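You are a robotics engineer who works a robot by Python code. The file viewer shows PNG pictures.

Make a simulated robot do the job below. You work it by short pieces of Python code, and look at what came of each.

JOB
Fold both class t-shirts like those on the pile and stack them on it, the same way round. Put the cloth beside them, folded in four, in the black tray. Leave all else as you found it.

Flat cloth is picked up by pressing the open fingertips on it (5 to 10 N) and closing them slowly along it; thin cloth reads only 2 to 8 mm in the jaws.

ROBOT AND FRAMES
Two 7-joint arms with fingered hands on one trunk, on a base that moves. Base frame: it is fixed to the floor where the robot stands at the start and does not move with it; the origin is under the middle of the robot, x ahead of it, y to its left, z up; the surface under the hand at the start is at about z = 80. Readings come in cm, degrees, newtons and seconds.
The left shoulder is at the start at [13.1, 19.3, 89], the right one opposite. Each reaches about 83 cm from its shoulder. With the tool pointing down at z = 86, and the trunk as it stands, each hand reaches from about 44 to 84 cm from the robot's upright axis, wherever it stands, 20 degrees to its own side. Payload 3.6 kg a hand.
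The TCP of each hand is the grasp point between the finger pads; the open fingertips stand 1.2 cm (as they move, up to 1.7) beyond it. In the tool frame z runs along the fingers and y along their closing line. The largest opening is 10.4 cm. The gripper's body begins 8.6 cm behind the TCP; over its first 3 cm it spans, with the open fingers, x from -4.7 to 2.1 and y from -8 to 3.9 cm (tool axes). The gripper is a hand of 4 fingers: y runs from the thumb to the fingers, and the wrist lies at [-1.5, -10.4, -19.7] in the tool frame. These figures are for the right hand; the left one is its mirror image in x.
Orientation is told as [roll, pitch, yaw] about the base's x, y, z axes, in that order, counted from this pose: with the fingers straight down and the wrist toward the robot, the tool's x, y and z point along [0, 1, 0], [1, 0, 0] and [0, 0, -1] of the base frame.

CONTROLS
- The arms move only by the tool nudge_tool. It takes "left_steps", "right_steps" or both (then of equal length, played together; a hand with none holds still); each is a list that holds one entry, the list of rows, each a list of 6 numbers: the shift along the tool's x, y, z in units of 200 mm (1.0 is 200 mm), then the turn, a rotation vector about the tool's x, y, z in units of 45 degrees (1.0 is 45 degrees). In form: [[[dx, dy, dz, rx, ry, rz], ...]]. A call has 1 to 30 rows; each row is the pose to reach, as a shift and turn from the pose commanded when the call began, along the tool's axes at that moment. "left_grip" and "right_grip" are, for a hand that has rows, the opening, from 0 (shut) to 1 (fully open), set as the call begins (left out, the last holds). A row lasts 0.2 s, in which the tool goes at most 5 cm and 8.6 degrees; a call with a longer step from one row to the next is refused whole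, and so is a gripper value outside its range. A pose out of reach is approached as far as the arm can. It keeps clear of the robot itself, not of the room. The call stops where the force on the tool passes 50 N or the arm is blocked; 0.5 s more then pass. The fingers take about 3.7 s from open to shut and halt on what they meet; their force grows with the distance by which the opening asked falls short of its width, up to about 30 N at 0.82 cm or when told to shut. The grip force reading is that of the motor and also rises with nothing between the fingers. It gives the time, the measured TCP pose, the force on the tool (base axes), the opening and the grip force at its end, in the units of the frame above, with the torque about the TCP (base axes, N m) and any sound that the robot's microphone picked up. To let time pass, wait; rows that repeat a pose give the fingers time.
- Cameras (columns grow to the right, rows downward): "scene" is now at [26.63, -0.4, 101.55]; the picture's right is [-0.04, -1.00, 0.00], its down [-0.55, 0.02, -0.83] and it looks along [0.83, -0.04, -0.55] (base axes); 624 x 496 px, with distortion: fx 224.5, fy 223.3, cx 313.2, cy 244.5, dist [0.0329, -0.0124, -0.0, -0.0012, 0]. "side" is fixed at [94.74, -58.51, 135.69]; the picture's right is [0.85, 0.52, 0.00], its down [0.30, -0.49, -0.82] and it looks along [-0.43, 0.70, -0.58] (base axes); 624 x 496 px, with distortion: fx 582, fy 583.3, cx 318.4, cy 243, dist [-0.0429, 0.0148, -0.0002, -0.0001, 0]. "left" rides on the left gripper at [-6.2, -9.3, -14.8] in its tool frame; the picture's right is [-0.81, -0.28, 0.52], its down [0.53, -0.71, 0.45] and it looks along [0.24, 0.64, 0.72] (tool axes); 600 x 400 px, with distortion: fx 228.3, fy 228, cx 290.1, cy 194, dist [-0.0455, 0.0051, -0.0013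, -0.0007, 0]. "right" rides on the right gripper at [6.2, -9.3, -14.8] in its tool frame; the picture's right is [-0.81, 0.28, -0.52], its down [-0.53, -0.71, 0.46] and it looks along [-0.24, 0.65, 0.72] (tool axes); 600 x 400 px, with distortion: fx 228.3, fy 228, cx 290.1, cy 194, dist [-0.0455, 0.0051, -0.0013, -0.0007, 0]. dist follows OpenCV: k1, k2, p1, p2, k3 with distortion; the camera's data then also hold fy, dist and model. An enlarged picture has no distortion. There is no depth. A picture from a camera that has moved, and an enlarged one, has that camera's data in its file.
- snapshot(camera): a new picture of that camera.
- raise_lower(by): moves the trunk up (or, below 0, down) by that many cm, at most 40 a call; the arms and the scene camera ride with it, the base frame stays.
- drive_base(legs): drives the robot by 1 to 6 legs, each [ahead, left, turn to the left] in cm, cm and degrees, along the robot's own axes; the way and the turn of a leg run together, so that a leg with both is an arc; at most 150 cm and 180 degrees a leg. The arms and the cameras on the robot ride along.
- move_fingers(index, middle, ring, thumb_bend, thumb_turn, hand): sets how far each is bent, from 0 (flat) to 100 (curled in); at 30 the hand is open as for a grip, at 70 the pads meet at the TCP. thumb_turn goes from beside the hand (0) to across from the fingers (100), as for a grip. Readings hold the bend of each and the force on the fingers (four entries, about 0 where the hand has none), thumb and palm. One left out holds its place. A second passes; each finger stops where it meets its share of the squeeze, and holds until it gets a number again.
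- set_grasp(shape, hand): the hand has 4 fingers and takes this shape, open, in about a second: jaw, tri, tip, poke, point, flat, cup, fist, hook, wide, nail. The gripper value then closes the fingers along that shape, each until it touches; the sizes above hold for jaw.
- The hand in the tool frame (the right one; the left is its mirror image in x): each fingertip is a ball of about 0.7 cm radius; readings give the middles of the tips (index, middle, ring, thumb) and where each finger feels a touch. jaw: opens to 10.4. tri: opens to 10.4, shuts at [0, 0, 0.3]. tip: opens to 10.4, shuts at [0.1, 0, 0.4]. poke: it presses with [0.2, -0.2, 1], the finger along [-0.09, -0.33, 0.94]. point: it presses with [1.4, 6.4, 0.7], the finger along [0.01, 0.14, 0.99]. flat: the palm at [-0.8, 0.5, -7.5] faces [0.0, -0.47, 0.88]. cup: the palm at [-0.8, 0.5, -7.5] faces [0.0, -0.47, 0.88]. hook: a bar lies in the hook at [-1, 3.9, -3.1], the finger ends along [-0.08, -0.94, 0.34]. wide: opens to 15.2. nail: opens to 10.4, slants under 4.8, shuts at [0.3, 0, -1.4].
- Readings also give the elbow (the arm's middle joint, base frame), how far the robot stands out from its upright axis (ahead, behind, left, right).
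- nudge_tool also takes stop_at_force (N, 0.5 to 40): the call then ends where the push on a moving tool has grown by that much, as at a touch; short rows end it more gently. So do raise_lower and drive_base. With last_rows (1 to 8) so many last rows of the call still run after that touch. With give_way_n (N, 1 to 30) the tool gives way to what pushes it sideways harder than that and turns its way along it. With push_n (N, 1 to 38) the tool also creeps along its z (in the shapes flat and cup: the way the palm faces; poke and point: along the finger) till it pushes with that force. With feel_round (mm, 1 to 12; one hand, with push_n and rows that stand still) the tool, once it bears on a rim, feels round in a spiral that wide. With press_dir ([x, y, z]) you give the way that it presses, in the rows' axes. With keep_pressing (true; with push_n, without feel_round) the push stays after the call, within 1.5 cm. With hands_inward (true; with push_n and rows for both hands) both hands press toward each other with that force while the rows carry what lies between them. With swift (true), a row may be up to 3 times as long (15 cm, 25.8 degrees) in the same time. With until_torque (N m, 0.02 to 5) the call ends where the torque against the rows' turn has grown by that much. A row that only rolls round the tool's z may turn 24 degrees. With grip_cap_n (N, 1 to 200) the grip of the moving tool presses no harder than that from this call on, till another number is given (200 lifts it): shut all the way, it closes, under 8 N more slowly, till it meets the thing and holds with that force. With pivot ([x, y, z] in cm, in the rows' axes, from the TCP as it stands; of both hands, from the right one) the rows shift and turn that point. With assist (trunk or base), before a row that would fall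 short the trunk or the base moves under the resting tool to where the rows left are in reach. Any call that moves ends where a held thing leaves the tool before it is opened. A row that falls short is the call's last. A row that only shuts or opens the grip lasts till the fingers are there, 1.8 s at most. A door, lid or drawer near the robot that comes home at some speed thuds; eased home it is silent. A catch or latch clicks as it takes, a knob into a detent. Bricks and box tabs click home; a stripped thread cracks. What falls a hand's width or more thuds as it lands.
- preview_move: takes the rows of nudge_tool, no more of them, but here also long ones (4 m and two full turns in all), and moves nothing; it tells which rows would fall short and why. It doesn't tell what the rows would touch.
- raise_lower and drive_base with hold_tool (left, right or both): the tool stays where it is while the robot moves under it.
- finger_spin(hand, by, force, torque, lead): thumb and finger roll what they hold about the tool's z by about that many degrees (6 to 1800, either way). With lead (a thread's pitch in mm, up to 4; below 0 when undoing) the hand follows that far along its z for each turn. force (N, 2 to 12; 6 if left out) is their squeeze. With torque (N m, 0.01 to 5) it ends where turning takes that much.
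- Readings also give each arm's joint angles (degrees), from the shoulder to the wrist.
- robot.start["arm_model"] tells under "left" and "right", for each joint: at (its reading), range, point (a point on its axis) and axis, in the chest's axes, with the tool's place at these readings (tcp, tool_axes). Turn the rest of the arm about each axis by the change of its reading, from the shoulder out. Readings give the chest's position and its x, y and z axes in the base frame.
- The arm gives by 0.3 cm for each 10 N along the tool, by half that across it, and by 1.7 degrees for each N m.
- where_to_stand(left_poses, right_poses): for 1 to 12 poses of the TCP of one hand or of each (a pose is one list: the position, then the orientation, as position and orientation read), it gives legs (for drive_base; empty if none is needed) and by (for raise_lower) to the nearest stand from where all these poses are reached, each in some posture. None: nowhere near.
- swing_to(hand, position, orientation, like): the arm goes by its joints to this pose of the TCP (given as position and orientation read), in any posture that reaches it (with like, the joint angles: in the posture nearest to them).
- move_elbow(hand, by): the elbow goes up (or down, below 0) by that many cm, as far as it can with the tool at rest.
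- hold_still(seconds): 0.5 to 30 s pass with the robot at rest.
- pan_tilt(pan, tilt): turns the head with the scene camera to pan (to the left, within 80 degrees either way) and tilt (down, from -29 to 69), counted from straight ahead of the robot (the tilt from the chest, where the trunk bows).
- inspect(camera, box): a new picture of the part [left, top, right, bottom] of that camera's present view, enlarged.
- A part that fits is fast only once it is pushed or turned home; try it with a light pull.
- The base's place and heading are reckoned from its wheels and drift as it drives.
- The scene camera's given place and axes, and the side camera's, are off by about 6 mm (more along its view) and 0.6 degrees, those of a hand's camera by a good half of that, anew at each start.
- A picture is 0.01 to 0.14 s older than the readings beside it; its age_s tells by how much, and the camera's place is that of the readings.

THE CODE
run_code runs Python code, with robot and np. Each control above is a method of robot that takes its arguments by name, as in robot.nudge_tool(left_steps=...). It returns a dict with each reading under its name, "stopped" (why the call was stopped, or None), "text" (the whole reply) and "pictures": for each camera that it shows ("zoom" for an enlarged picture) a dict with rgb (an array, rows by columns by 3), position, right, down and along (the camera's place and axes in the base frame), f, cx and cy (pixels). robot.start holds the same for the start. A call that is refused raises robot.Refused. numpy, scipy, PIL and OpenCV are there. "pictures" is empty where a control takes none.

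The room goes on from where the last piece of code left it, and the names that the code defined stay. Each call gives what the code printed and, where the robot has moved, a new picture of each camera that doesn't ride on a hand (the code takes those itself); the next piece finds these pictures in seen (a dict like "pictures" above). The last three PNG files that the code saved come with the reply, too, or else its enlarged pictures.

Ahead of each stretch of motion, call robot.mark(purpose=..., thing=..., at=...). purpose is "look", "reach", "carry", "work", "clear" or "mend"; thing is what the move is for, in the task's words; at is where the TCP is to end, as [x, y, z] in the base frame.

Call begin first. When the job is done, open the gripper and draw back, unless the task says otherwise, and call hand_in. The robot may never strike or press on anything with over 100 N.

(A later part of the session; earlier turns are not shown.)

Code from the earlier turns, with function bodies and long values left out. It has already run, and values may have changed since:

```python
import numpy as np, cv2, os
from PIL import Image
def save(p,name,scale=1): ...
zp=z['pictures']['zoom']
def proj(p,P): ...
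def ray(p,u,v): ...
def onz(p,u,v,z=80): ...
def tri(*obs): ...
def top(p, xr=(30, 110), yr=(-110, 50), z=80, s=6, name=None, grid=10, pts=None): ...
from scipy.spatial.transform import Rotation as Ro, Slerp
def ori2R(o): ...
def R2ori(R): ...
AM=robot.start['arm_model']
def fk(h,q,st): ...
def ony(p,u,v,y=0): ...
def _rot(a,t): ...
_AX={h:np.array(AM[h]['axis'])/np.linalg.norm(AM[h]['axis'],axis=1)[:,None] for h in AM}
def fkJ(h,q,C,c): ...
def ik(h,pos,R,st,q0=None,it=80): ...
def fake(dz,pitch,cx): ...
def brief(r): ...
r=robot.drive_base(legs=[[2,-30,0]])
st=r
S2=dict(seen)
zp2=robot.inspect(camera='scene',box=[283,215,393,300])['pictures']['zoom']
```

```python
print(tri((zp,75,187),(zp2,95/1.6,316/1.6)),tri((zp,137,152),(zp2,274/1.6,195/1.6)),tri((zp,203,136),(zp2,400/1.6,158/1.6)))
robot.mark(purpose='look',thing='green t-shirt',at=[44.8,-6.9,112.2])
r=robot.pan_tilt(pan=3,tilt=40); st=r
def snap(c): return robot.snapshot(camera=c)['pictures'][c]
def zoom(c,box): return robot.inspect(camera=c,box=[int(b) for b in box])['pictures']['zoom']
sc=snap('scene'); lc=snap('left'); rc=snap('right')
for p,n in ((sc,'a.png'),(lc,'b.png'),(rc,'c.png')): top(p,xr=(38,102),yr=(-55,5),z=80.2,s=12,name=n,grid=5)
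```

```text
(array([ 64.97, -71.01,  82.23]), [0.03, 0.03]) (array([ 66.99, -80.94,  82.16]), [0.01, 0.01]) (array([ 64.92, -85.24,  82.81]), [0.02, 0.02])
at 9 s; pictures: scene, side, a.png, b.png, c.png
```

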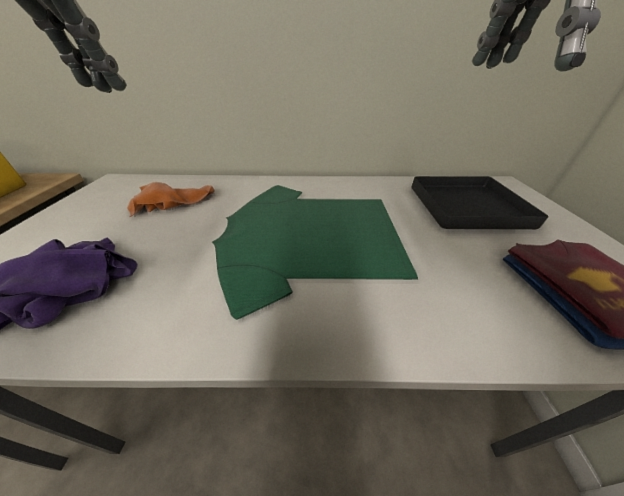

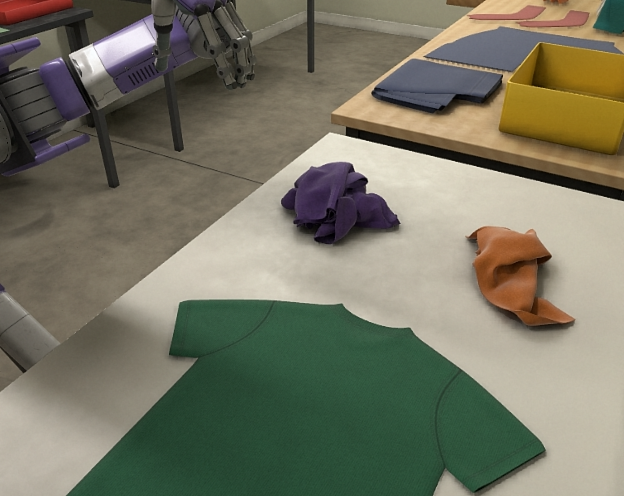

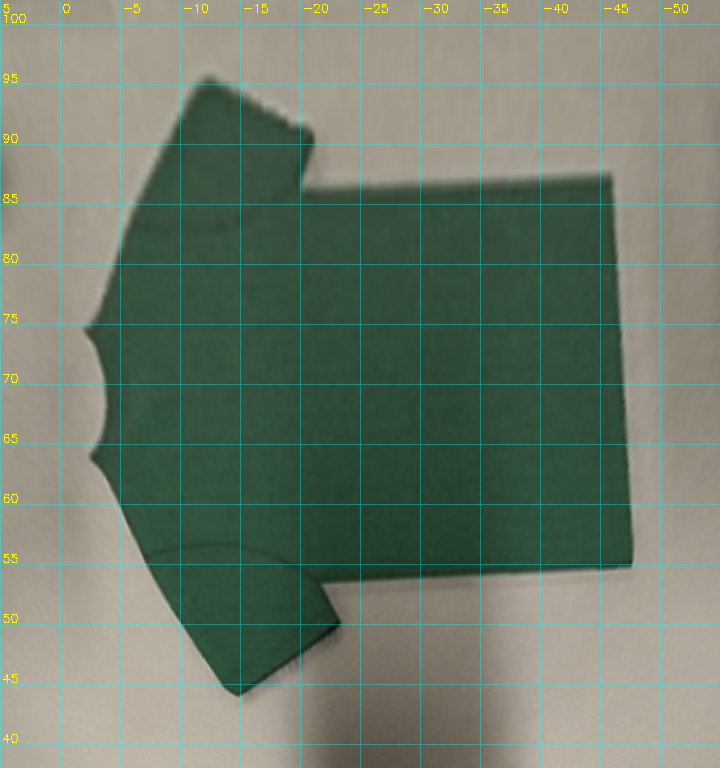

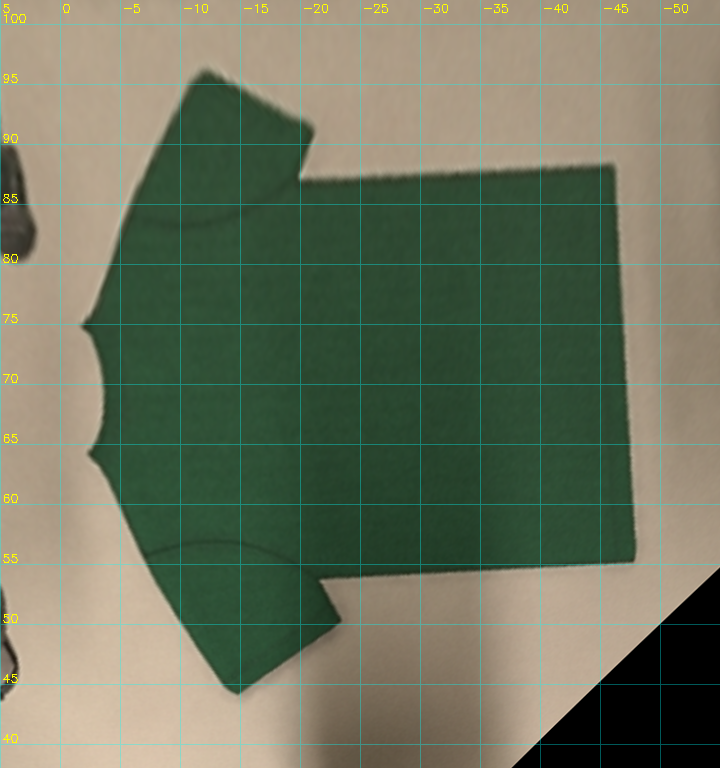

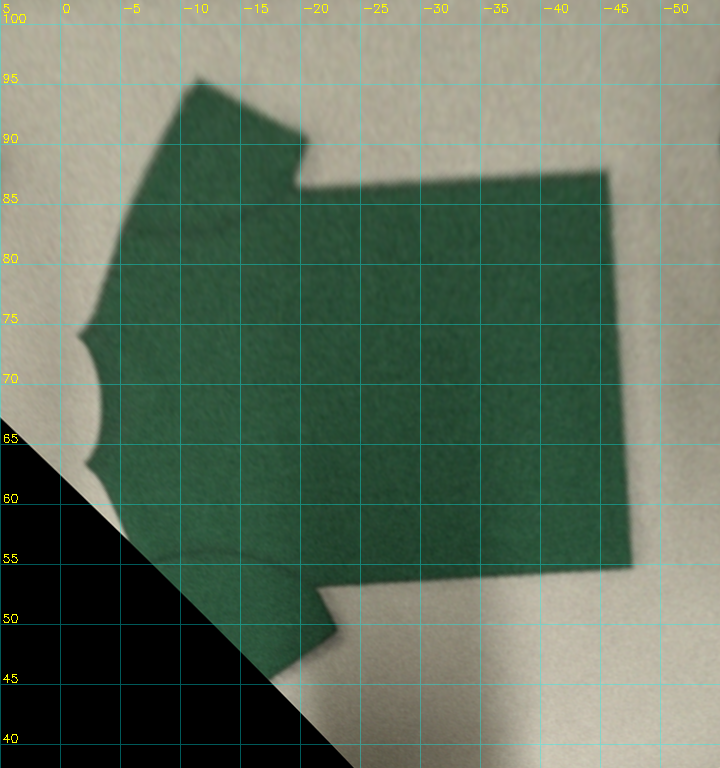

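```python
from scipy.interpolate import PchipInterpolator, CubicSpline
def pose(h): return np.array(st[h+'_position'],float),ori2R(st[h+'_orientation'])
def toR(o): return o if np.shape(o)==(3,3) else ori2R(o)
def mkrows(h,poses):
    p0,Rr=pose(h); rows=[]
    for p,Rm in poses:
        rows.append([float(v) for v in np.r_[Rr.T@(np.asarray(p)-p0)/20, np.degrees(Ro.from_matrix(Rr.T@toR(Rm)).as_rotvec())/45]])
    return rows
def curve(h,wps,ts=None):
    p0,Rr=pose(h); P=[p0]+[np.array(w[0],float) for w in wps]; Rs=[Rr]
    for w in wps: Rs.append(Rs[-1] if w[1] is None else toR(w[1]))
    d=[max(np.linalg.norm(P[i+1]-P[i]),np.degrees(Ro.from_matrix(Rs[i].T@Rs[i+1]).magnitude())*.35,.05) for i in range(len(wps))]
    t=np.r_[0,np.cumsum(d)]/sum(d) if ts is None else np.r_[0,ts]
    f=PchipInterpolator(t,np.array(P)); s=Slerp(t,Ro.from_matrix(Rs))
    return lambda u:(f(u),s(np.clip(u,0,1)).as_matrix())
def plan(L=None,R=None,v=3.5,w=7.5,ts=None,ease=.5,nmin=2):
    cs={h:curve(h,x,ts) for h,x in (('left',L),('right',R)) if x is not None}
    for n in range(nmin,120):
        u=np.arange(n+1)/n; u=(1-ease)*u+ease*(3*u*u-2*u**3); ok=True; out={}
        for h,c in cs.items():
            ps=[c(x) for x in u]; out[h]=ps[1:]
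            for a,b in zip(ps[:-1],ps[1:]):
                if np.linalg.norm(a[0]-b[0])>v or np.degrees(Ro.from_matrix(a[1].T@b[1]).magnitude())>w: ok=False;break
            if not ok: break
        if ok: return out
def check(pl,show=True):
    kw={h+'_steps':[mkrows(h,ps[::max(1,int(np.ceil(len(ps)/29)))]+[ps[-1]])] for h,ps in pl.items()}
    t=robot.preview_move(**kw)['text']
    for h,ps in pl.items():
        q=None;em=0;ez=999
        for p,Rm in ps:
            q,e,P=ik(h,np.asarray(p,float),toR(Rm),st,q); em=max(em,e); ez=min(ez,P[3][2])
        if show: print(h,len(ps),'rows; ik err',round(em,2),'elbow min z',round(ez,1),'q',q.round(0))
    if show: print(t)
    return t
def run(pl,lg=None,rg=None,hold=0,quiet=False,**kw):
    global st
    n=len(next(iter(pl.values())))
    pl={h:list(ps)+[ps[-1]]*hold for h,ps in pl.items()}; n+=hold
    k=int(np.ceil(n/30)); m=int(np.ceil(n/k))
    for i in range(0,n,m):
        a={h+'_steps':[mkrows(h,ps[i:i+m])] for h,ps in pl.items()}
        if lg is not None and i==0: a['left_grip']=float(lg)
        if rg is not None and i==0: a['right_grip']=float(rg)
        st=robot.nudge_tool(**a,**kw)
        if st['stopped']: break
    if not quiet: brief(st)
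    return st
def G(cm): return float(np.clip(cm/10.4,0,1))
O=np.array([69.3,-2.05]); U=np.array([.999,.0457]); V=np.array([.0457,-.999])
def SH(u,v,z): return np.r_[O+u*U+v*V,z]
gl=SH(-25.85+0.9+2.2,12.3,83.5); gr=SH(-16.5-0.4+1.95,42.5,83.5)
print(gl,gr)
pl=plan(L=[(gl+[0,1,6],[0,-2,2.6]),(gl,[0,-2,2.6])],R=[(gr+[0,0,6],[0,-4,2.6]),(gr,[0,-4,2.6])],v=3)
print('tool z for pitch -10',ori2R([0,-10,0])[:,2])
t=check(pl)
```

```text
[ 47.13486  -15.377375  83.5     ] [ 56.3072   -45.190715  83.5     ]
tool z for pitch -10 [ 0.17364818  0.         -0.98480775]
left 13 rows; ik err 0.05 elbow min z 99.7 q [119.  55. -79. 143.  52. -94.  85.]
right 13 rows; ik err 0.04 elbow min z 97.6 q [ 112.   55.  -71.  125. -131.   82. -115.]
every row is in reach
left fingertips at the last pose, as now bent (base frame): [[53.0, -15.7, 83.4], [53.0, -14.0, 83.3], [53.0, -12.3, 83.7], [41.3, -15.6, 83.1]]
right fingertips at the last pose, as now bent (base frame): [[62.1, -44.3, 83.6], [62.3, -46.0, 83.5], [62.3, -47.7, 83.9], [50.4, -45.4, 82.9]]
at 9 s; pictures: scene, side
```

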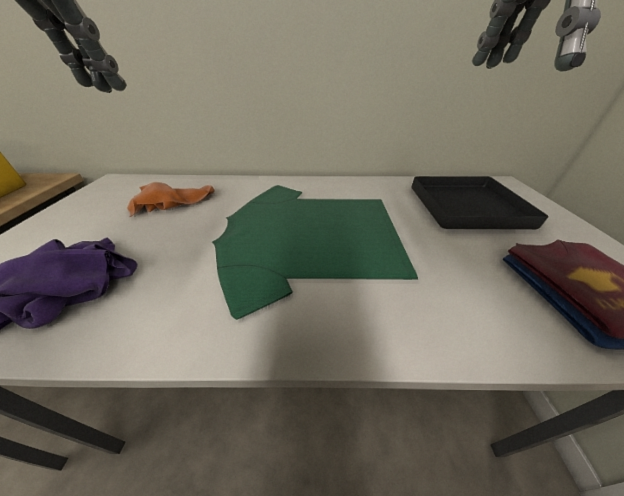

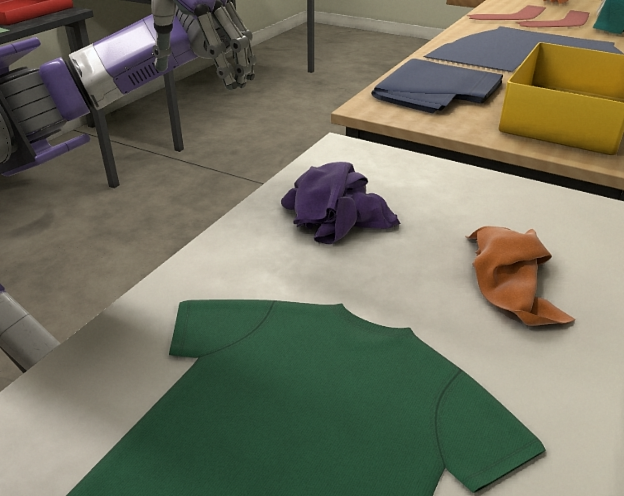

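```python
robot.mark(purpose='reach',thing='green t-shirt, near sleeve and hem corner',at=gl.round(1).tolist())
run(pl,lg=G(3.0),rg=G(2.5))
print(st['left_fingertips'],st['right_fingertips'])
def tips(h):
    p,Rm=pose(h); return np.array([p+Rm@np.array(t) for t in st[h+'_fingertips']])
print(tips('left').round(2),tips('right').round(2))
lc=snap('left'); rc=snap('right')
a=top(lc,xr=(38,62),yr=(-28,-4),z=80.2,s=22,grid=2,pts=tips('left'))
b=top(rc,xr=(46,70),yr=(-56,-32),z=80.2,s=22,grid=2,pts=tips('right'))
Image.fromarray(np.hstack([a,b])).save('a.png')
Image.fromarray(np.hstack([lc['rgb'],rc['rgb']])).save('b.png')
```

```text
{'clock': 11.5, 'stopped': None, 'robot x, y, heading': [1.84, -29.36, 0.1], 'chest position': [9.94, -29.39, 103.14]}
left pos [47.16, -15.38, 83.49] ori [-0.1, -1.9, 2.5] F [0.3, 0.1, -0.3] open 3.01 gf 0.0 ff [0.0, 0.0, 0.0, 0.0, 0.1, 0.0] elb [31.2, 14.0, 99.3]
right pos [56.33, -45.18, 83.47] ori [0.1, -3.8, 2.4] F [-0.3, 0.0, 0.1] open 2.31 gf 0.1 ff [0.1, 0.0, 0.0, 0.0, 0.1, 0.0] elb [31.4, -72.8, 99.4]
[[-0.56, 2.21, 0.45], [1.13, 2.17, 0.45], [2.67, 2.25, -0.01], [0.02, -2.31, 0.19]] [[0.61, 1.99, 0.41], [-1.09, 2.0, 0.4], [-2.69, 1.99, -0.04], [-0.05, -2.04, 0.39]]
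[[ 49.41 -15.84  83.11]
 [ 49.29 -14.16  83.11]
 [ 49.29 -12.61  83.57]
 [ 44.86 -15.46  83.22]] [[ 58.32 -44.49  83.19]
 [ 58.4  -46.18  83.2 ]
 [ 58.42 -47.78  83.64]
 [ 54.32 -45.31  82.95]]
at 11 s; pictures: scene, side, a.png, b.png
```

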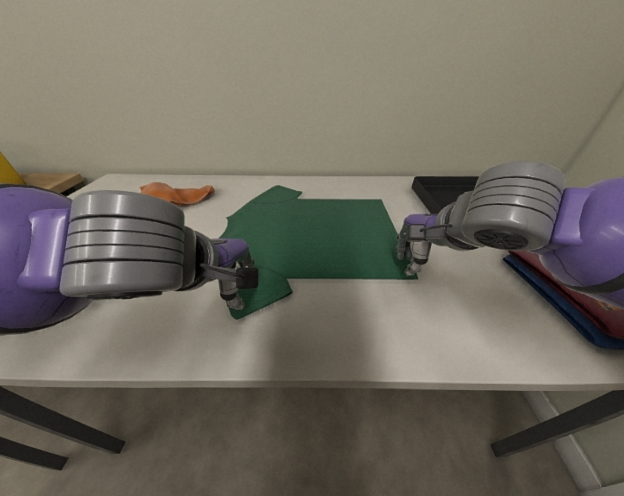

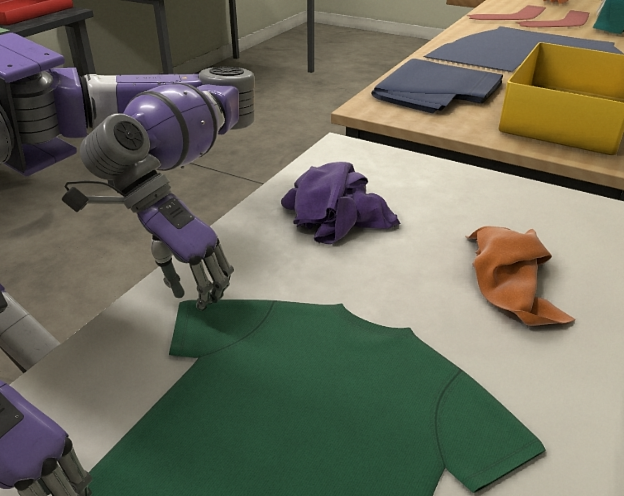

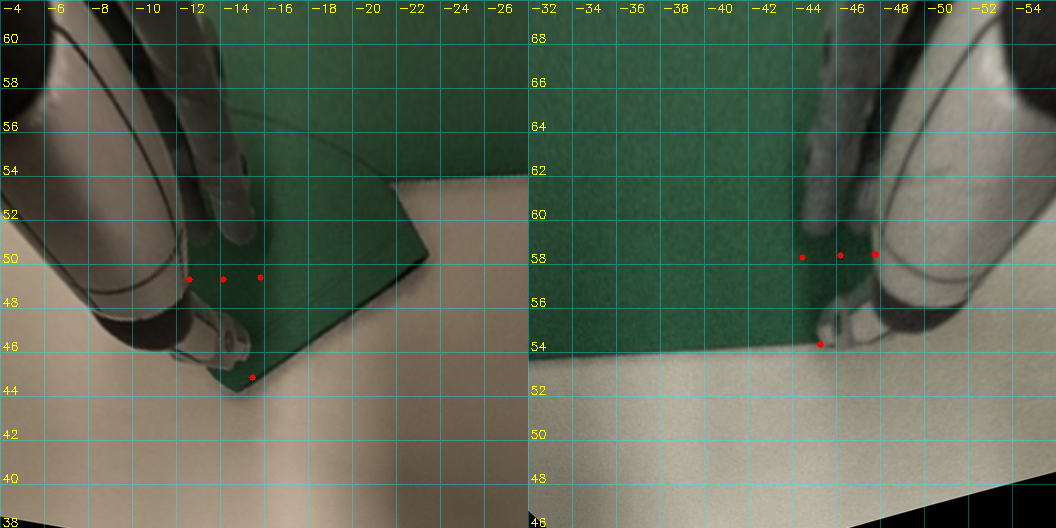

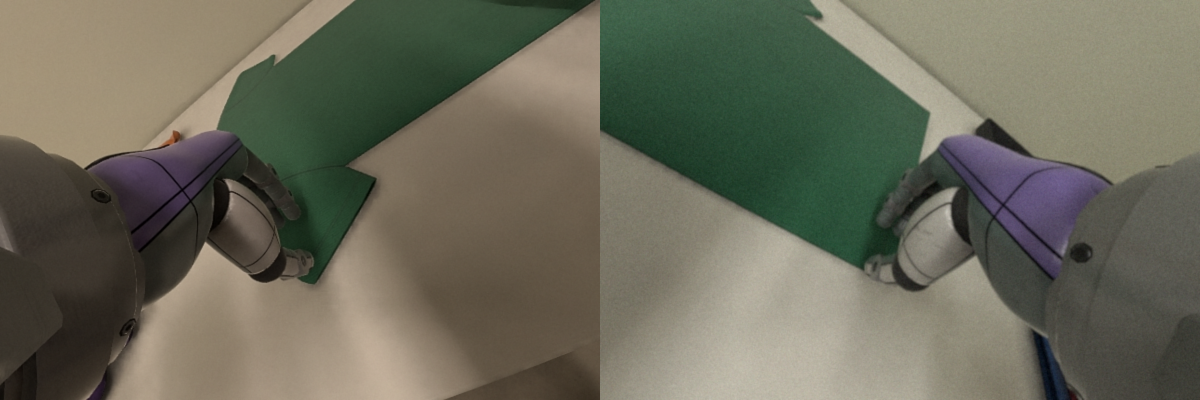

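```python
def P(h): return np.array(st[h+'_position'],float)
def Ori(h): return list(st[h+'_orientation'])
robot.mark(purpose='reach',thing='green t-shirt, near sleeve and hem corner',at=[47.4,-14.8,81.3])
pl=plan(L=[([47.4,-14.8,81.8],[0,-3,2.6])],R=[([56.3,-45.2,81.8],None)],v=.6)
run(pl,quiet=True)
run({h:[pose(h)]*5 for h in ('left','right')},push_n=7)
print(tips('left').round(2),tips('right').round(2))
def slide(h,d,n,m):
    p,Rm=pose(h); y=Rm[:,1].copy(); y[2]=0; y/=np.linalg.norm(y)
    return [(p+y*d*min(1,(i+1)/n),Rm) for i in range(m)]
run({'left':slide('left',1.3,5,9),'right':slide('right',1.0,4,9)},lg=0,rg=0,push_n=7)
print(tips('left').round(2),tips('right').round(2))
def handzoom(name='a.png',hs=('left','right'),w=70):
    ims=[]
    for h in hs:
        p=snap(h); u,v=proj(p,P(h)); ims.append(zoom(h,[u-w,v-w*.75,u+w,v+w*.75])['rgb'])
    Image.fromarray(np.hstack(ims)).save(name)
handzoom()
save(zoom('side',[140,240,300,370]),'b.png')
```

```text
{'clock': 14.1, 'stopped': None, 'robot x, y, heading': [1.84, -29.36, 0.1], 'chest position': [9.84, -29.4, 103.16]}
left pos [47.39, -14.85, 81.41] ori [-0.2, -2.9, 2.5] F [0.8, -0.1, 5.4] open 2.82 gf 0.0 ff [0.0, 0.0, 0.2, 0.1, 0.1, 0.0] elb [30.4, 14.6, 98.6]
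right pos [56.28, -45.2, 81.32] ori [0.3, -3.8, 2.5] F [-1.2, -0.7, 5.9] open 2.73 gf 0.1 ff [0.0, 0.0, 0.1, 0.0, 5.5, 0.0] elb [31.2, -72.8, 98.4]
[[ 49.64 -15.31  81.07]
 [ 49.53 -13.63  81.07]
 [ 49.52 -12.08  81.52]
 [ 45.18 -14.89  80.99]] [[ 58.26 -44.5   81.05]
 [ 58.35 -46.2   81.05]
 [ 58.38 -47.8   81.48]
 [ 54.2  -45.24  80.95]]
{'clock': 16.4, 'stopped': None, 'robot x, y, heading': [1.84, -29.36, 0.1], 'chest position': [9.86, -29.37, 103.16]}
left pos [48.74, -14.73, 81.37] ori [-0.1, -3.2, 2.5] F [0.2, -0.6, 3.9] open 0.0 gf 30.0 ff [0.1, 0.1, 0.0, 0.0, 0.0, 0.1] elb [30.6, 14.4, 98.5]
right pos [57.28, -45.1, 81.35] ori [0.2, -4.0, 2.5] F [-0.9, 0.0, 5.6] open 0.0 gf 30.0 ff [0.0, 0.0, 0.0, 0.0, 0.1, 0.1] elb [31.6, -72.5, 98.4]
[[ 48.8  -15.39  81.11]
 [ 48.88 -13.75  81.07]
 [ 48.66 -12.02  81.31]
 [ 48.66 -14.6   81.15]] [[ 57.67 -44.49  81.03]
 [ 57.48 -46.13  81.05]
 [ 57.37 -47.87  81.23]
 [ 56.59 -45.15  80.96]]
at 17 s; pictures: scene, side, a.png, b.png
```

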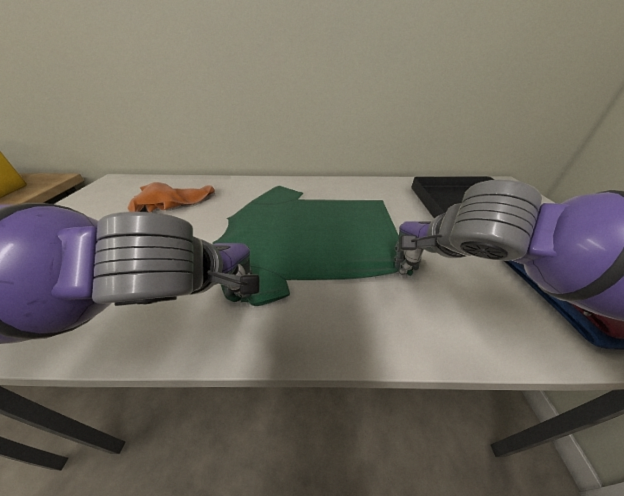

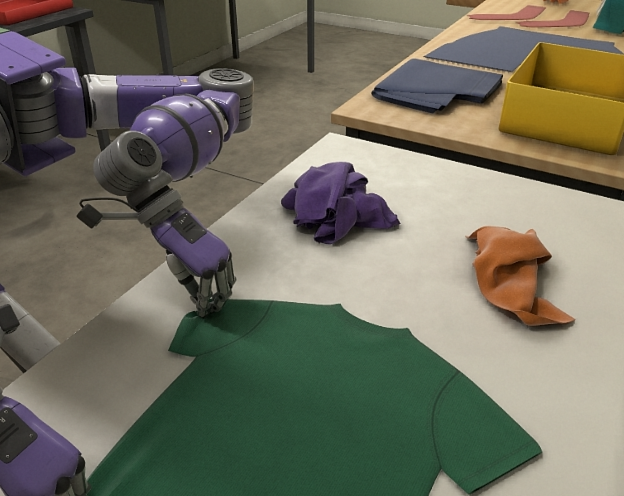

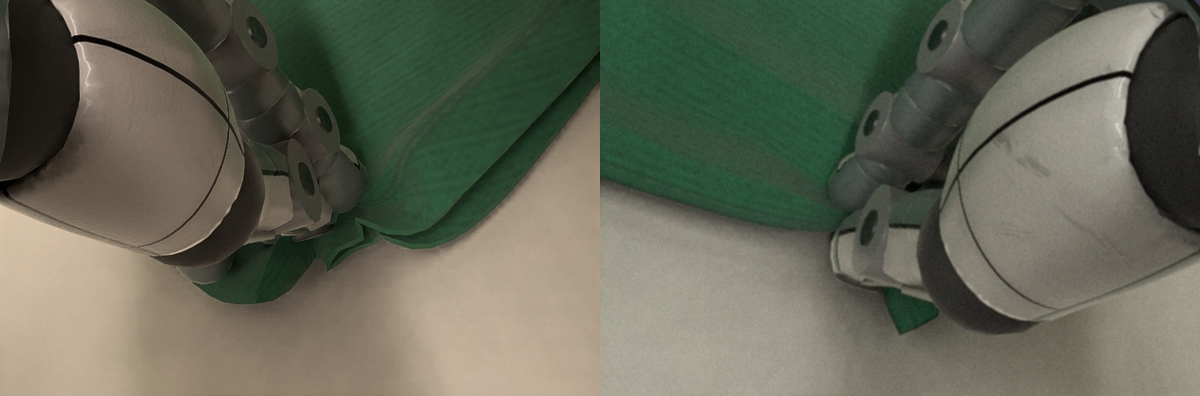

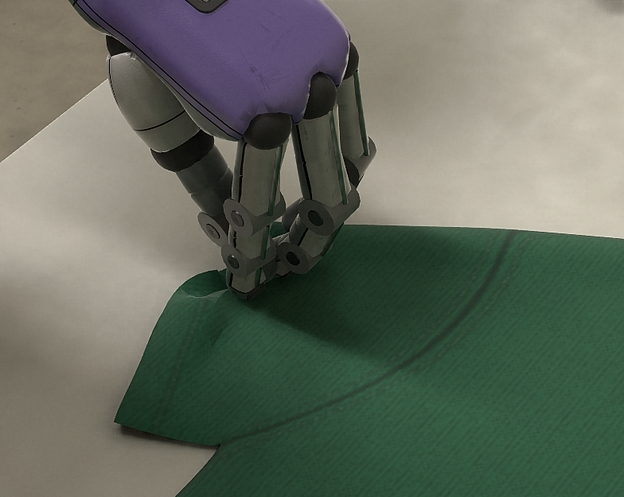

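```python
O=np.array([68.8,-2.05])
def arc(h,end,H,o_end,n,a0=0,a1=180,start=None):
    p0,R0_=pose(h) if start is None else start
    end=np.array(end,float); s=Slerp([0,1],Ro.from_matrix([R0_,toR(o_end)])); out=[]
    for i in range(1,n+1):
        a=np.radians(a0+(a1-a0)*i/n); f=(1-np.cos(a))/2
        out.append((p0+(end-p0)*f+[0,0,H*np.sin(a)],s(a/np.pi).as_matrix()))
    return out
sL,sR=pose('left'),pose('right')
eL=SH(1.8,11.6,82.2); eR=SH(-5.3,42.6,82.0)
full={'left':arc('left',eL,8.8,[0,28,2.6],20),'right':arc('right',eR,3.3,[0,28,2.6],20)}
check(full)
robot.mark(purpose='work',thing='green t-shirt, fold the near side in',at=eL.round(1).tolist())
run({h:ps[:10] for h,ps in full.items()})
handzoom(w=130)
```

```text
left 20 rows; ik err 0.01 elbow min z 99.3 q [127.  10. -78.  26.  76. -87.  17.]
right 20 rows; ik err 0.05 elbow min z 98.8 q [ 124.   28.  -79.   64. -102.   90. -148.]
every row is in reach
left fingertips at the last pose, as now bent (base frame): [[71.0, -14.1, 81.6], [71.0, -12.4, 81.4], [70.9, -10.7, 81.8], [71.0, -13.2, 81.7]]
right fingertips at the last pose, as now bent (base frame): [[65.6, -44.3, 81.1], [65.5, -46.0, 81.2], [65.6, -47.7, 81.6], [64.8, -44.9, 81.7]]
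{'clock': 19.5, 'stopped': None, 'robot x, y, heading': [1.84, -29.36, 0.1], 'chest position': [9.89, -29.38, 103.18]}
left pos [59.92, -14.11, 90.3] ori [0.4, 12.6, 2.7] F [0.2, 0.5, -0.2] open 0.0 gf 30.4 ff [0.0, 0.0, 0.0, 0.0, 0.0, 0.0] elb [36.6, 8.5, 103.3]
right pos [61.38, -44.96, 84.61] ori [-0.1, 12.1, 2.6] F [-0.4, 0.2, -0.2] open 0.0 gf 30.2 ff [0.0, 0.1, 0.0, 0.1, 0.0, 0.0] elb [36.3, -67.8, 100.9]
at 20 s; pictures: scene, side, a.png
```

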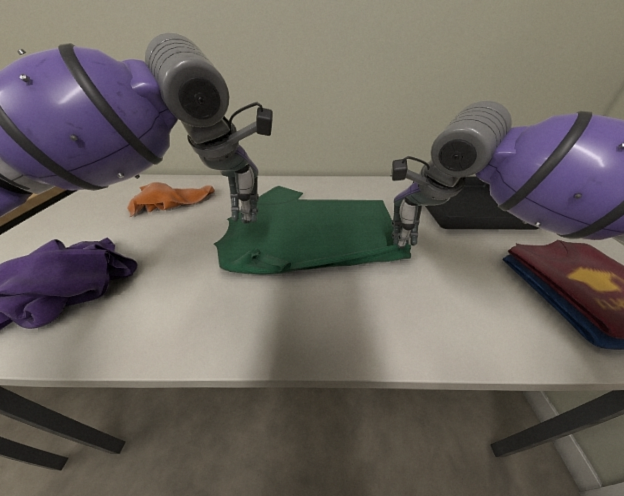

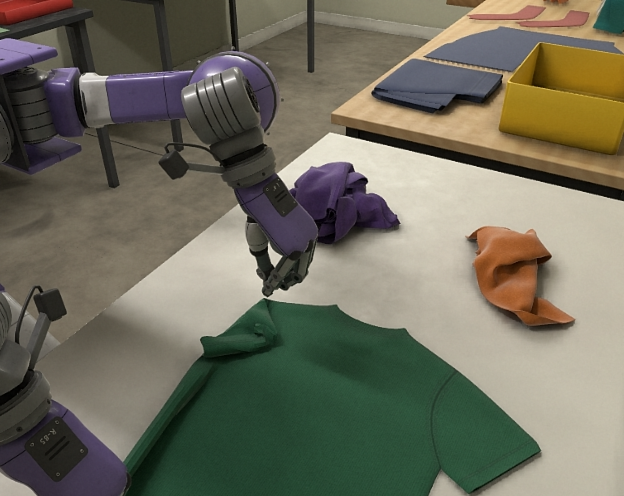

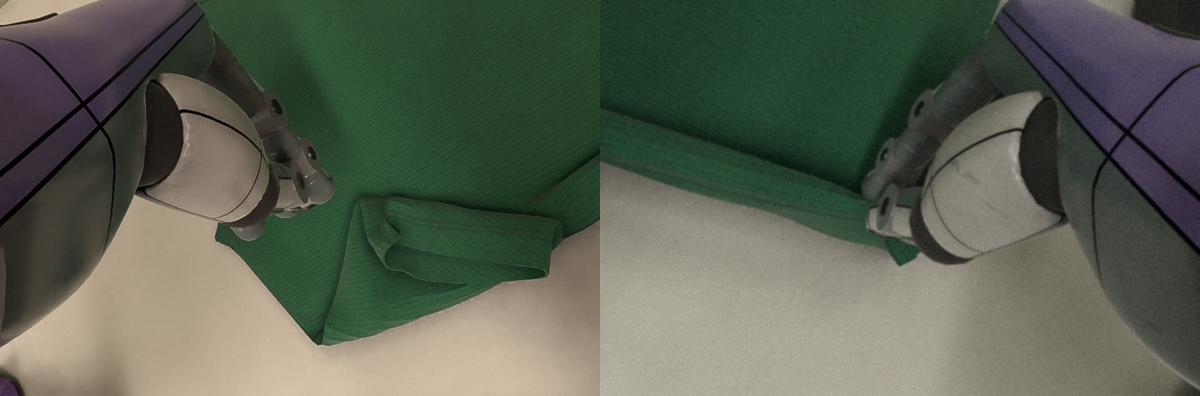

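```python
print(st['text'])
p=snap('right'); u,v=proj(p,P('right')); a=zoom('right',[u-45,v-35,u+45,v+35])
p=snap('scene'); u,v=proj(p,P('right')); b=zoom('scene',[u-45,v-35,u+45,v+35])
Image.fromarray(np.hstack([a['rgb'][:480],b['rgb'][:480]])).save('a.png')
lc=snap('left'); sd=snap('side')
top(lc,xr=(45,80),yr=(-45,2),z=80.6,s=20,grid=5,name='b.png')
zs=zoom('side',[130,270,350,450]); save(zs,'c.png',1.5)
```

```text
clock: 19.5
left_position: [59.92, -14.11, 90.3]
left_orientation: [0.4, 12.6, 2.7]
left_ft_force: [0.2, 0.5, -0.2]
left_moment: [-0.09, 0.01, -0.02]
left_opening: 0.0
left_grasp_force: 30.4
left_shape: jaw
left_bend: [71.0, 70.0, 72.0, 70.0, 100.0]
left_finger forces: [0.0, 0.0, 0.0, 0.0, 0.0, 0.0]
left_fingertips: [[-0.58, -0.06, 0.32], [1.05, 0.23, 0.55], [2.71, 0.03, 0.06], [0.18, 0.24, 0.09]]
left_joint angles: [127.9, 41.2, -73.4, 98.0, 72.1, -94.1, 55.7]
left_elbow: [36.6, 8.5, 103.3]
right_position: [61.38, -44.96, 84.61]
right_orientation: [-0.1, 12.1, 2.6]
right_ft_force: [-0.4, 0.2, -0.2]
right_moment: [0.0, -0.07, -0.01]
right_opening: 0.0
right_grasp_force: 30.2
right_shape: jaw
right_bend: [69.0, 71.0, 72.0, 70.0, 100.0]
right_finger forces: [0.0, 0.1, 0.0, 0.1, 0.0, 0.0]
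right_fingertips: [[0.72, 0.44, 0.52], [-1.07, 0.21, 0.39], [-2.77, -0.04, 0.11], [-0.02, -0.48, 0.28]]
right_joint angles: [122.7, 43.3, -76.8, 97.3, -111.0, 84.8, -129.8]
right_elbow: [36.3, -67.8, 100.9]
left joints allow a turn about the tool's z of: [120.0, -110.0]
right joints allow a turn about the tool's z of: [120.0, -30.0]
trunk travel left (down, up): [-24.7, 28.9]
robot x, y, heading: [1.84, -29.36, 0.1]
stands out: [66.0, 29.0, 45.0, 46.0]
chest position: [9.89, -29.38, 103.18]
chest axes: [[0.7998, 0.0038, -0.6002], [-0.0048, 1.0, -0.0001], [0.6002, 0.0029, 0.7998]]
head pan, tilt: [3.1, 39.9]
Traceback (most recent call last):
  File "code15", line 5, in <module>
    Image.fromarray(np.hstack([a['rgb'][:480],b['rgb'][:480]])).save('a.png')
                    ~~~~~~~~~^^^^^^^^^^^^^^^^^^^^^^^^^^^^^^^^^
ValueError: all the input array dimensions except for the concatenation axis must match exactly, but along dimension 0, the array at index 0 has size 396 and the array at index 1 has size 480
at 21 s; pictures: 051_zoom.png, 053_zoom.png
```

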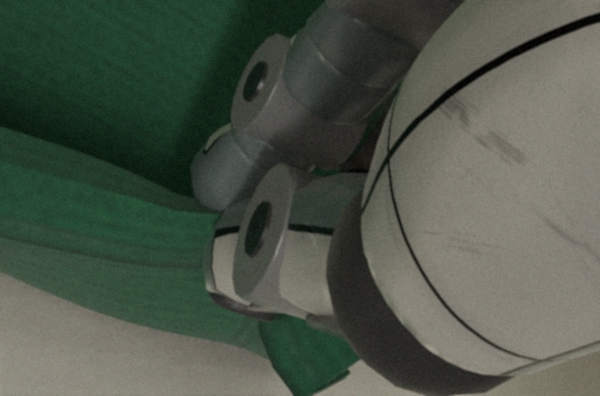

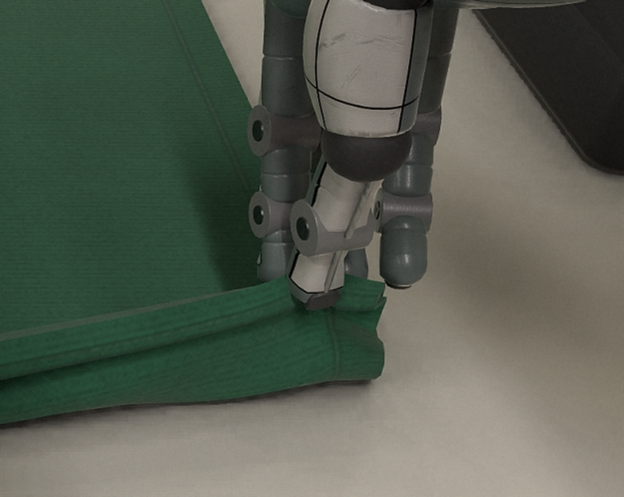

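```python
def hs(ims,name,H=None):
    ims=[i['rgb'] if isinstance(i,dict) else i for i in ims]; H=H or max(i.shape[0] for i in ims)
    Image.fromarray(np.hstack([cv2.resize(i,(int(i.shape[1]*H/i.shape[0]),H),interpolation=cv2.INTER_CUBIC) for i in ims])).save(name)
lc=snap('left'); sd=snap('side')
top(lc,xr=(45,80),yr=(-45,2),z=80.6,s=20,grid=5,name='b.png')
zs=zoom('side',[180,285,300,385]); zl=zoom('left',[280,200,430,320]); hs([zs,zl],'c.png')
print(zs['rgb'].shape,zl['rgb'].shape)
```

```text
(497, 624, 3) (396, 600, 3)
at 21 s; pictures: b.png, c.png
```

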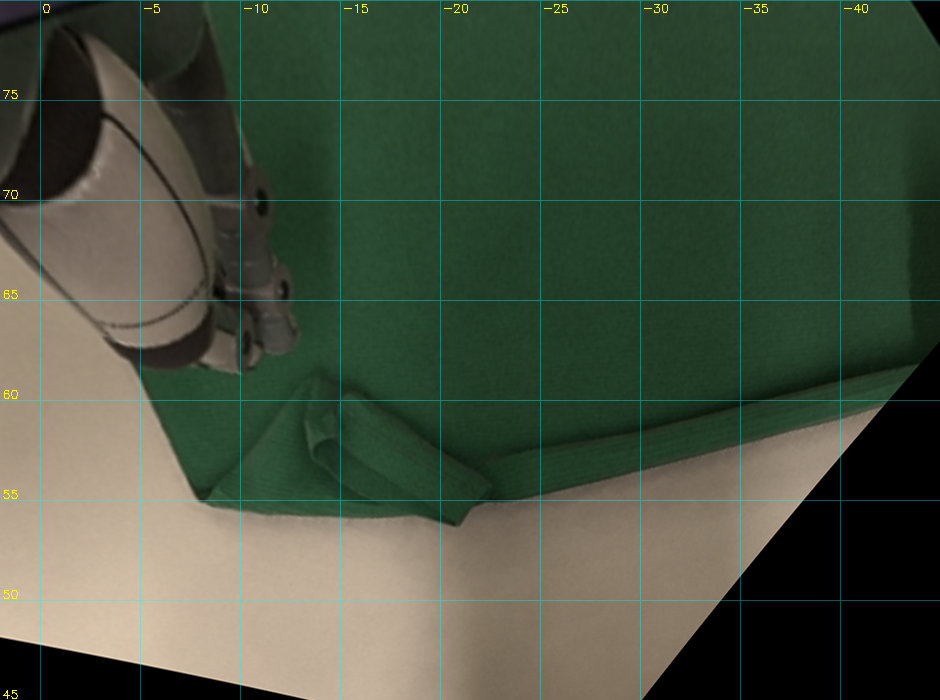

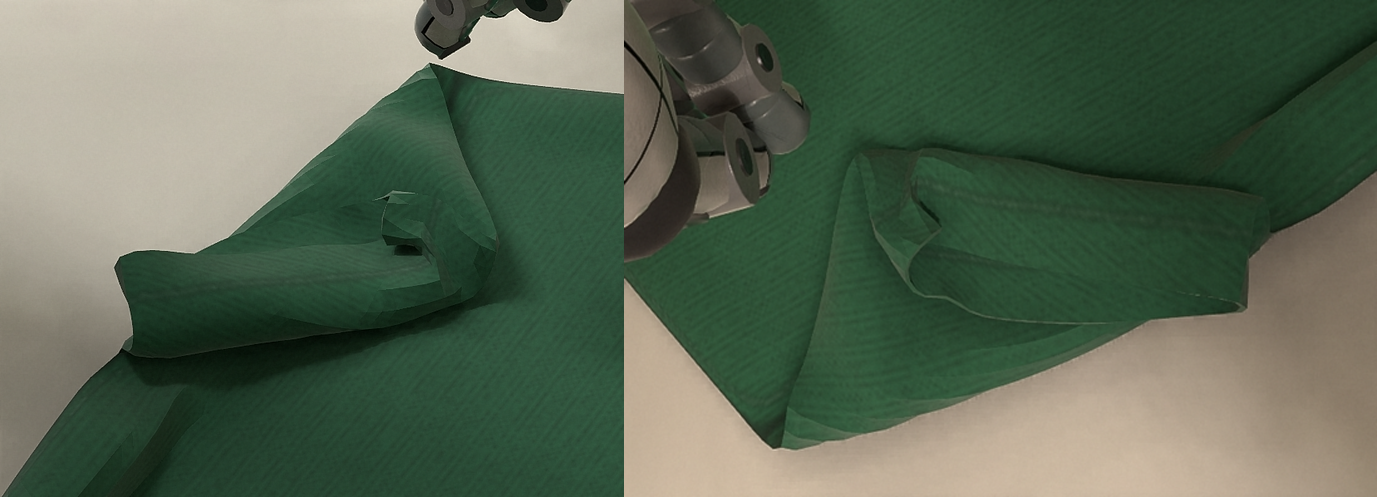

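```python
k=497/396
def L2(u,v): return (zl,(u-624)/k,v/k)
print('tip',tri((zs,385,195),L2(935,230)))
print('lower corner',tri((zs,117,260),L2(1245,310)))
print('apex',tri((zs,495,245),L2(860,155)))
print('shoulder fold',tri((zs,432,65),L2(775,447)))
print('armpit',tri((zs,127,350),L2(1268,235)))
sc=snap('scene'); zc=zoom('scene',[215,225,315,300]); save(zc,'a.png',1.5)
```

```text
tip (array([ 58.04, -15.27,  83.1 ]), [0.25, 0.25])
lower corner (array([ 53.74, -20.81,  83.26]), [0.12, 0.12])
apex (array([ 60.86, -14.06,  81.8 ]), [0.1, 0.1])
shoulder fold (array([54.82, -8.46, 81.37]), [0.02, 0.02])
armpit (array([ 54.94, -22.1 ,  81.77]), [0.15, 0.15])
at 21 s; pictures: a.png
```

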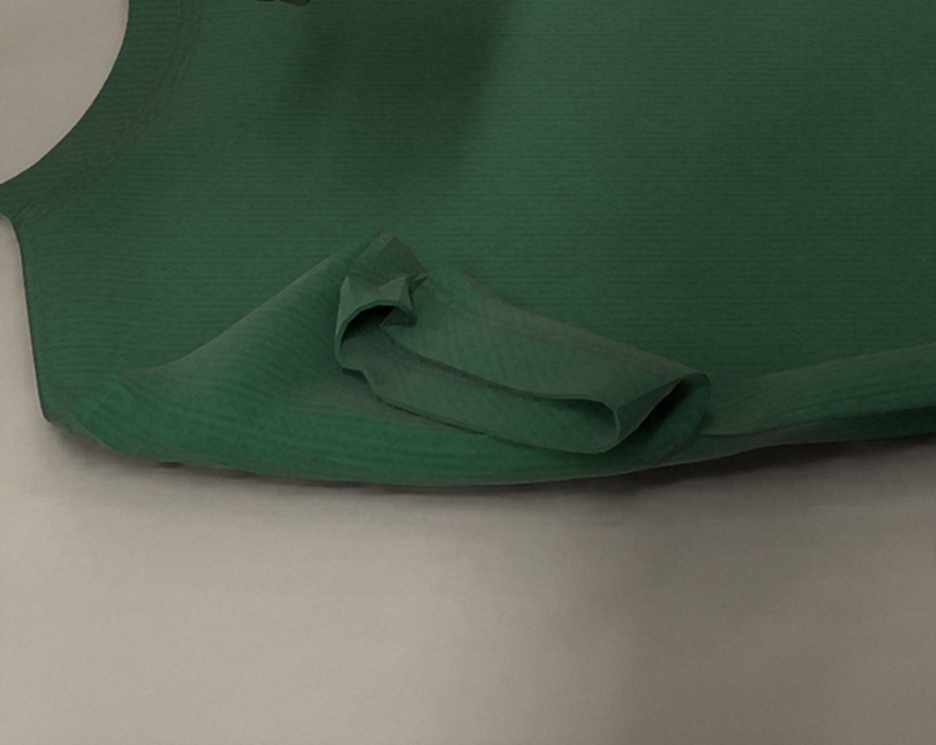

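```python
robot.mark(purpose='mend',thing='green t-shirt, near sleeve',at=[57.1,-17.6,82.1])
pl=plan(L=[([57.1,-17.4,87],[0,0,-30]),([57.1,-17.6,82.1],[0,0,-30])],v=1.2,w=4.5)
check(pl)
run(pl,lg=G(5.0))
handzoom('a.png',hs=('left',),w=90)
run({'left':[pose('left')]*2},lg=0,grip_cap_n=12)
print(st['left_fingertips'])
handzoom('b.png',hs=('left',),w=90)
save(zoom('side',[180,265,320,385]),'c.png')
```

```text
left 15 rows; ik err 0.04 elbow min z 97.8 q [114.  51. -74. 115.  65. -67.  34.]
every row is in reach
left fingertips at the last pose, as now bent (base frame): [[56.9, -18.4, 81.7], [58.1, -16.7, 81.6], [58.8, -15.5, 82.0], [57.0, -17.2, 82.0]]
{'clock': 24.5, 'stopped': None, 'robot x, y, heading': [1.84, -29.36, 0.1], 'chest position': [9.93, -29.38, 103.12]}
left pos [57.11, -17.61, 82.06] ori [0.0, 0.0, -30.1] F [0.2, 0.3, -0.4] open 5.08 gf 0.0 ff [0.0, 0.0, 0.0, 0.0, 0.0, 0.0] elb [32.6, 12.6, 97.6]
right pos [61.4, -44.97, 84.58] ori [-0.1, 12.1, 2.6] F [-0.2, 0.1, -0.2] open 0.0 gf 29.4 ff [0.0, 0.0, 0.0, 0.0, 0.0, 0.0] elb [36.3, -67.9, 100.8]
{'clock': 27.8, 'stopped': None, 'robot x, y, heading': [1.84, -29.36, 0.1], 'chest position': [9.93, -29.39, 103.12]}
left pos [57.11, -17.61, 82.1] ori [0.0, 0.0, -30.1] F [0.3, -0.1, 0.2] open 0.0 gf 11.9 ff [0.0, 0.1, 0.1, 0.0, 0.0, 0.0] elb [32.6, 12.6, 97.6]
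right pos [61.4, -44.97, 84.58] ori [-0.1, 12.1, 2.6] F [-0.2, 0.0, -0.3] open 0.0 gf 30.0 ff [0.0, 0.0, 0.1, 0.0, 0.1, 0.1] elb [36.3, -67.9, 100.8]
[[-0.24, 0.21, 0.33], [1.04, 0.12, 0.48], [2.89, -0.06, 0.12], [0.22, -1.21, 0.43]]
at 28 s; pictures: scene, side, a.png, b.png, c.png
```

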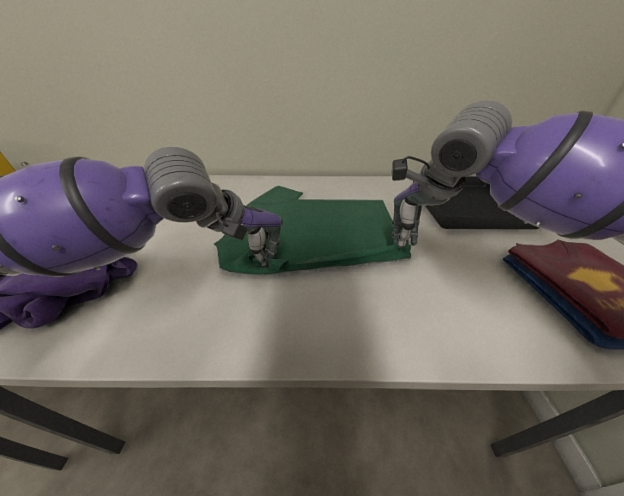

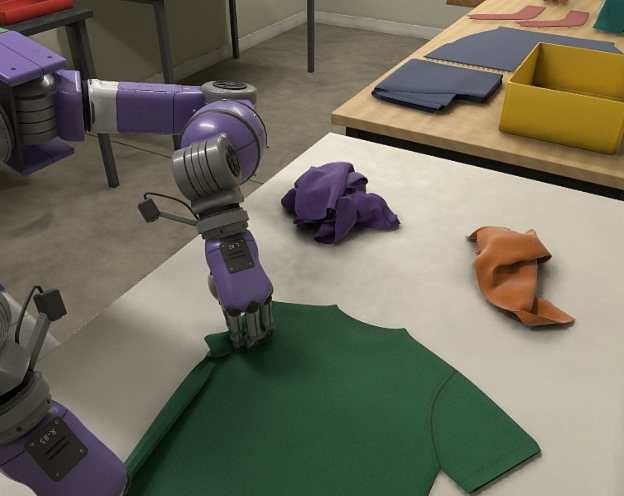

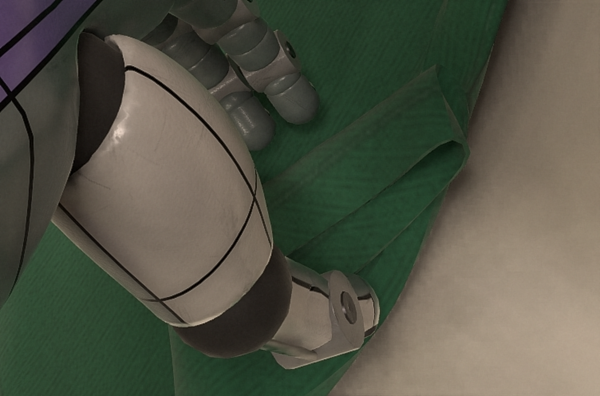

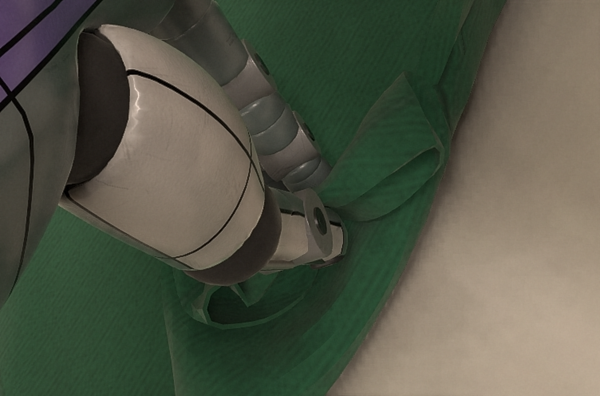

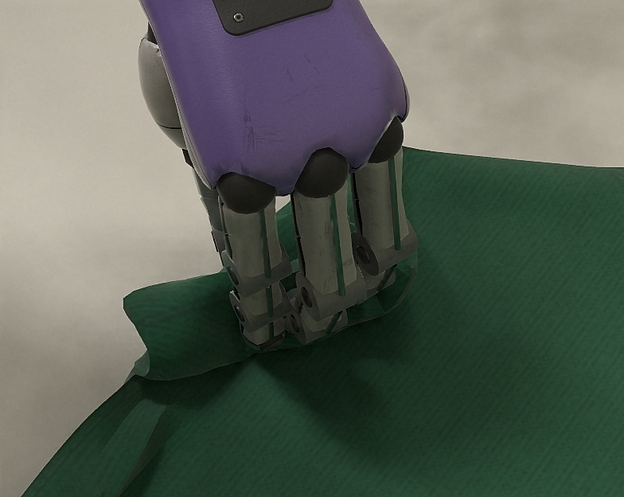

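```python
robot.mark(purpose='work',thing='green t-shirt, fold the near side in',at=[71.5,-16.4,82.3])
pl=plan(L=[([58.5,-17.2,86],[0,4,-30]),([63.5,-16.8,89],[0,10,-28])],R=[([62,-44.95,84.5],[0,15,2.6]),([62.8,-44.9,84.3],[0,17,2.6])],v=1.3)
run(pl)
handzoom('a.png',w=130)
save(zoom('side',[130,250,350,450]),'c.png')
```

```text
{'clock': 30.5, 'stopped': None, 'robot x, y, heading': [1.84, -29.36, 0.1], 'chest position': [9.94, -29.39, 103.13]}
left pos [63.51, -16.77, 88.98] ori [0.0, 9.8, -27.7] F [0.2, 0.2, -0.2] open 0.0 gf 11.8 ff [0.0, 0.0, 0.0, 0.0, 0.0, 0.1] elb [37.8, 6.8, 102.1]
right pos [62.84, -44.94, 84.33] ori [0.1, 16.9, 2.8] F [-0.3, 0.2, -0.4] open 0.0 gf 29.9 ff [0.0, 0.1, 0.0, 0.0, 0.0, 0.0] elb [37.7, -66.0, 101.0]
at 31 s; pictures: scene, side, a.png, c.png
```

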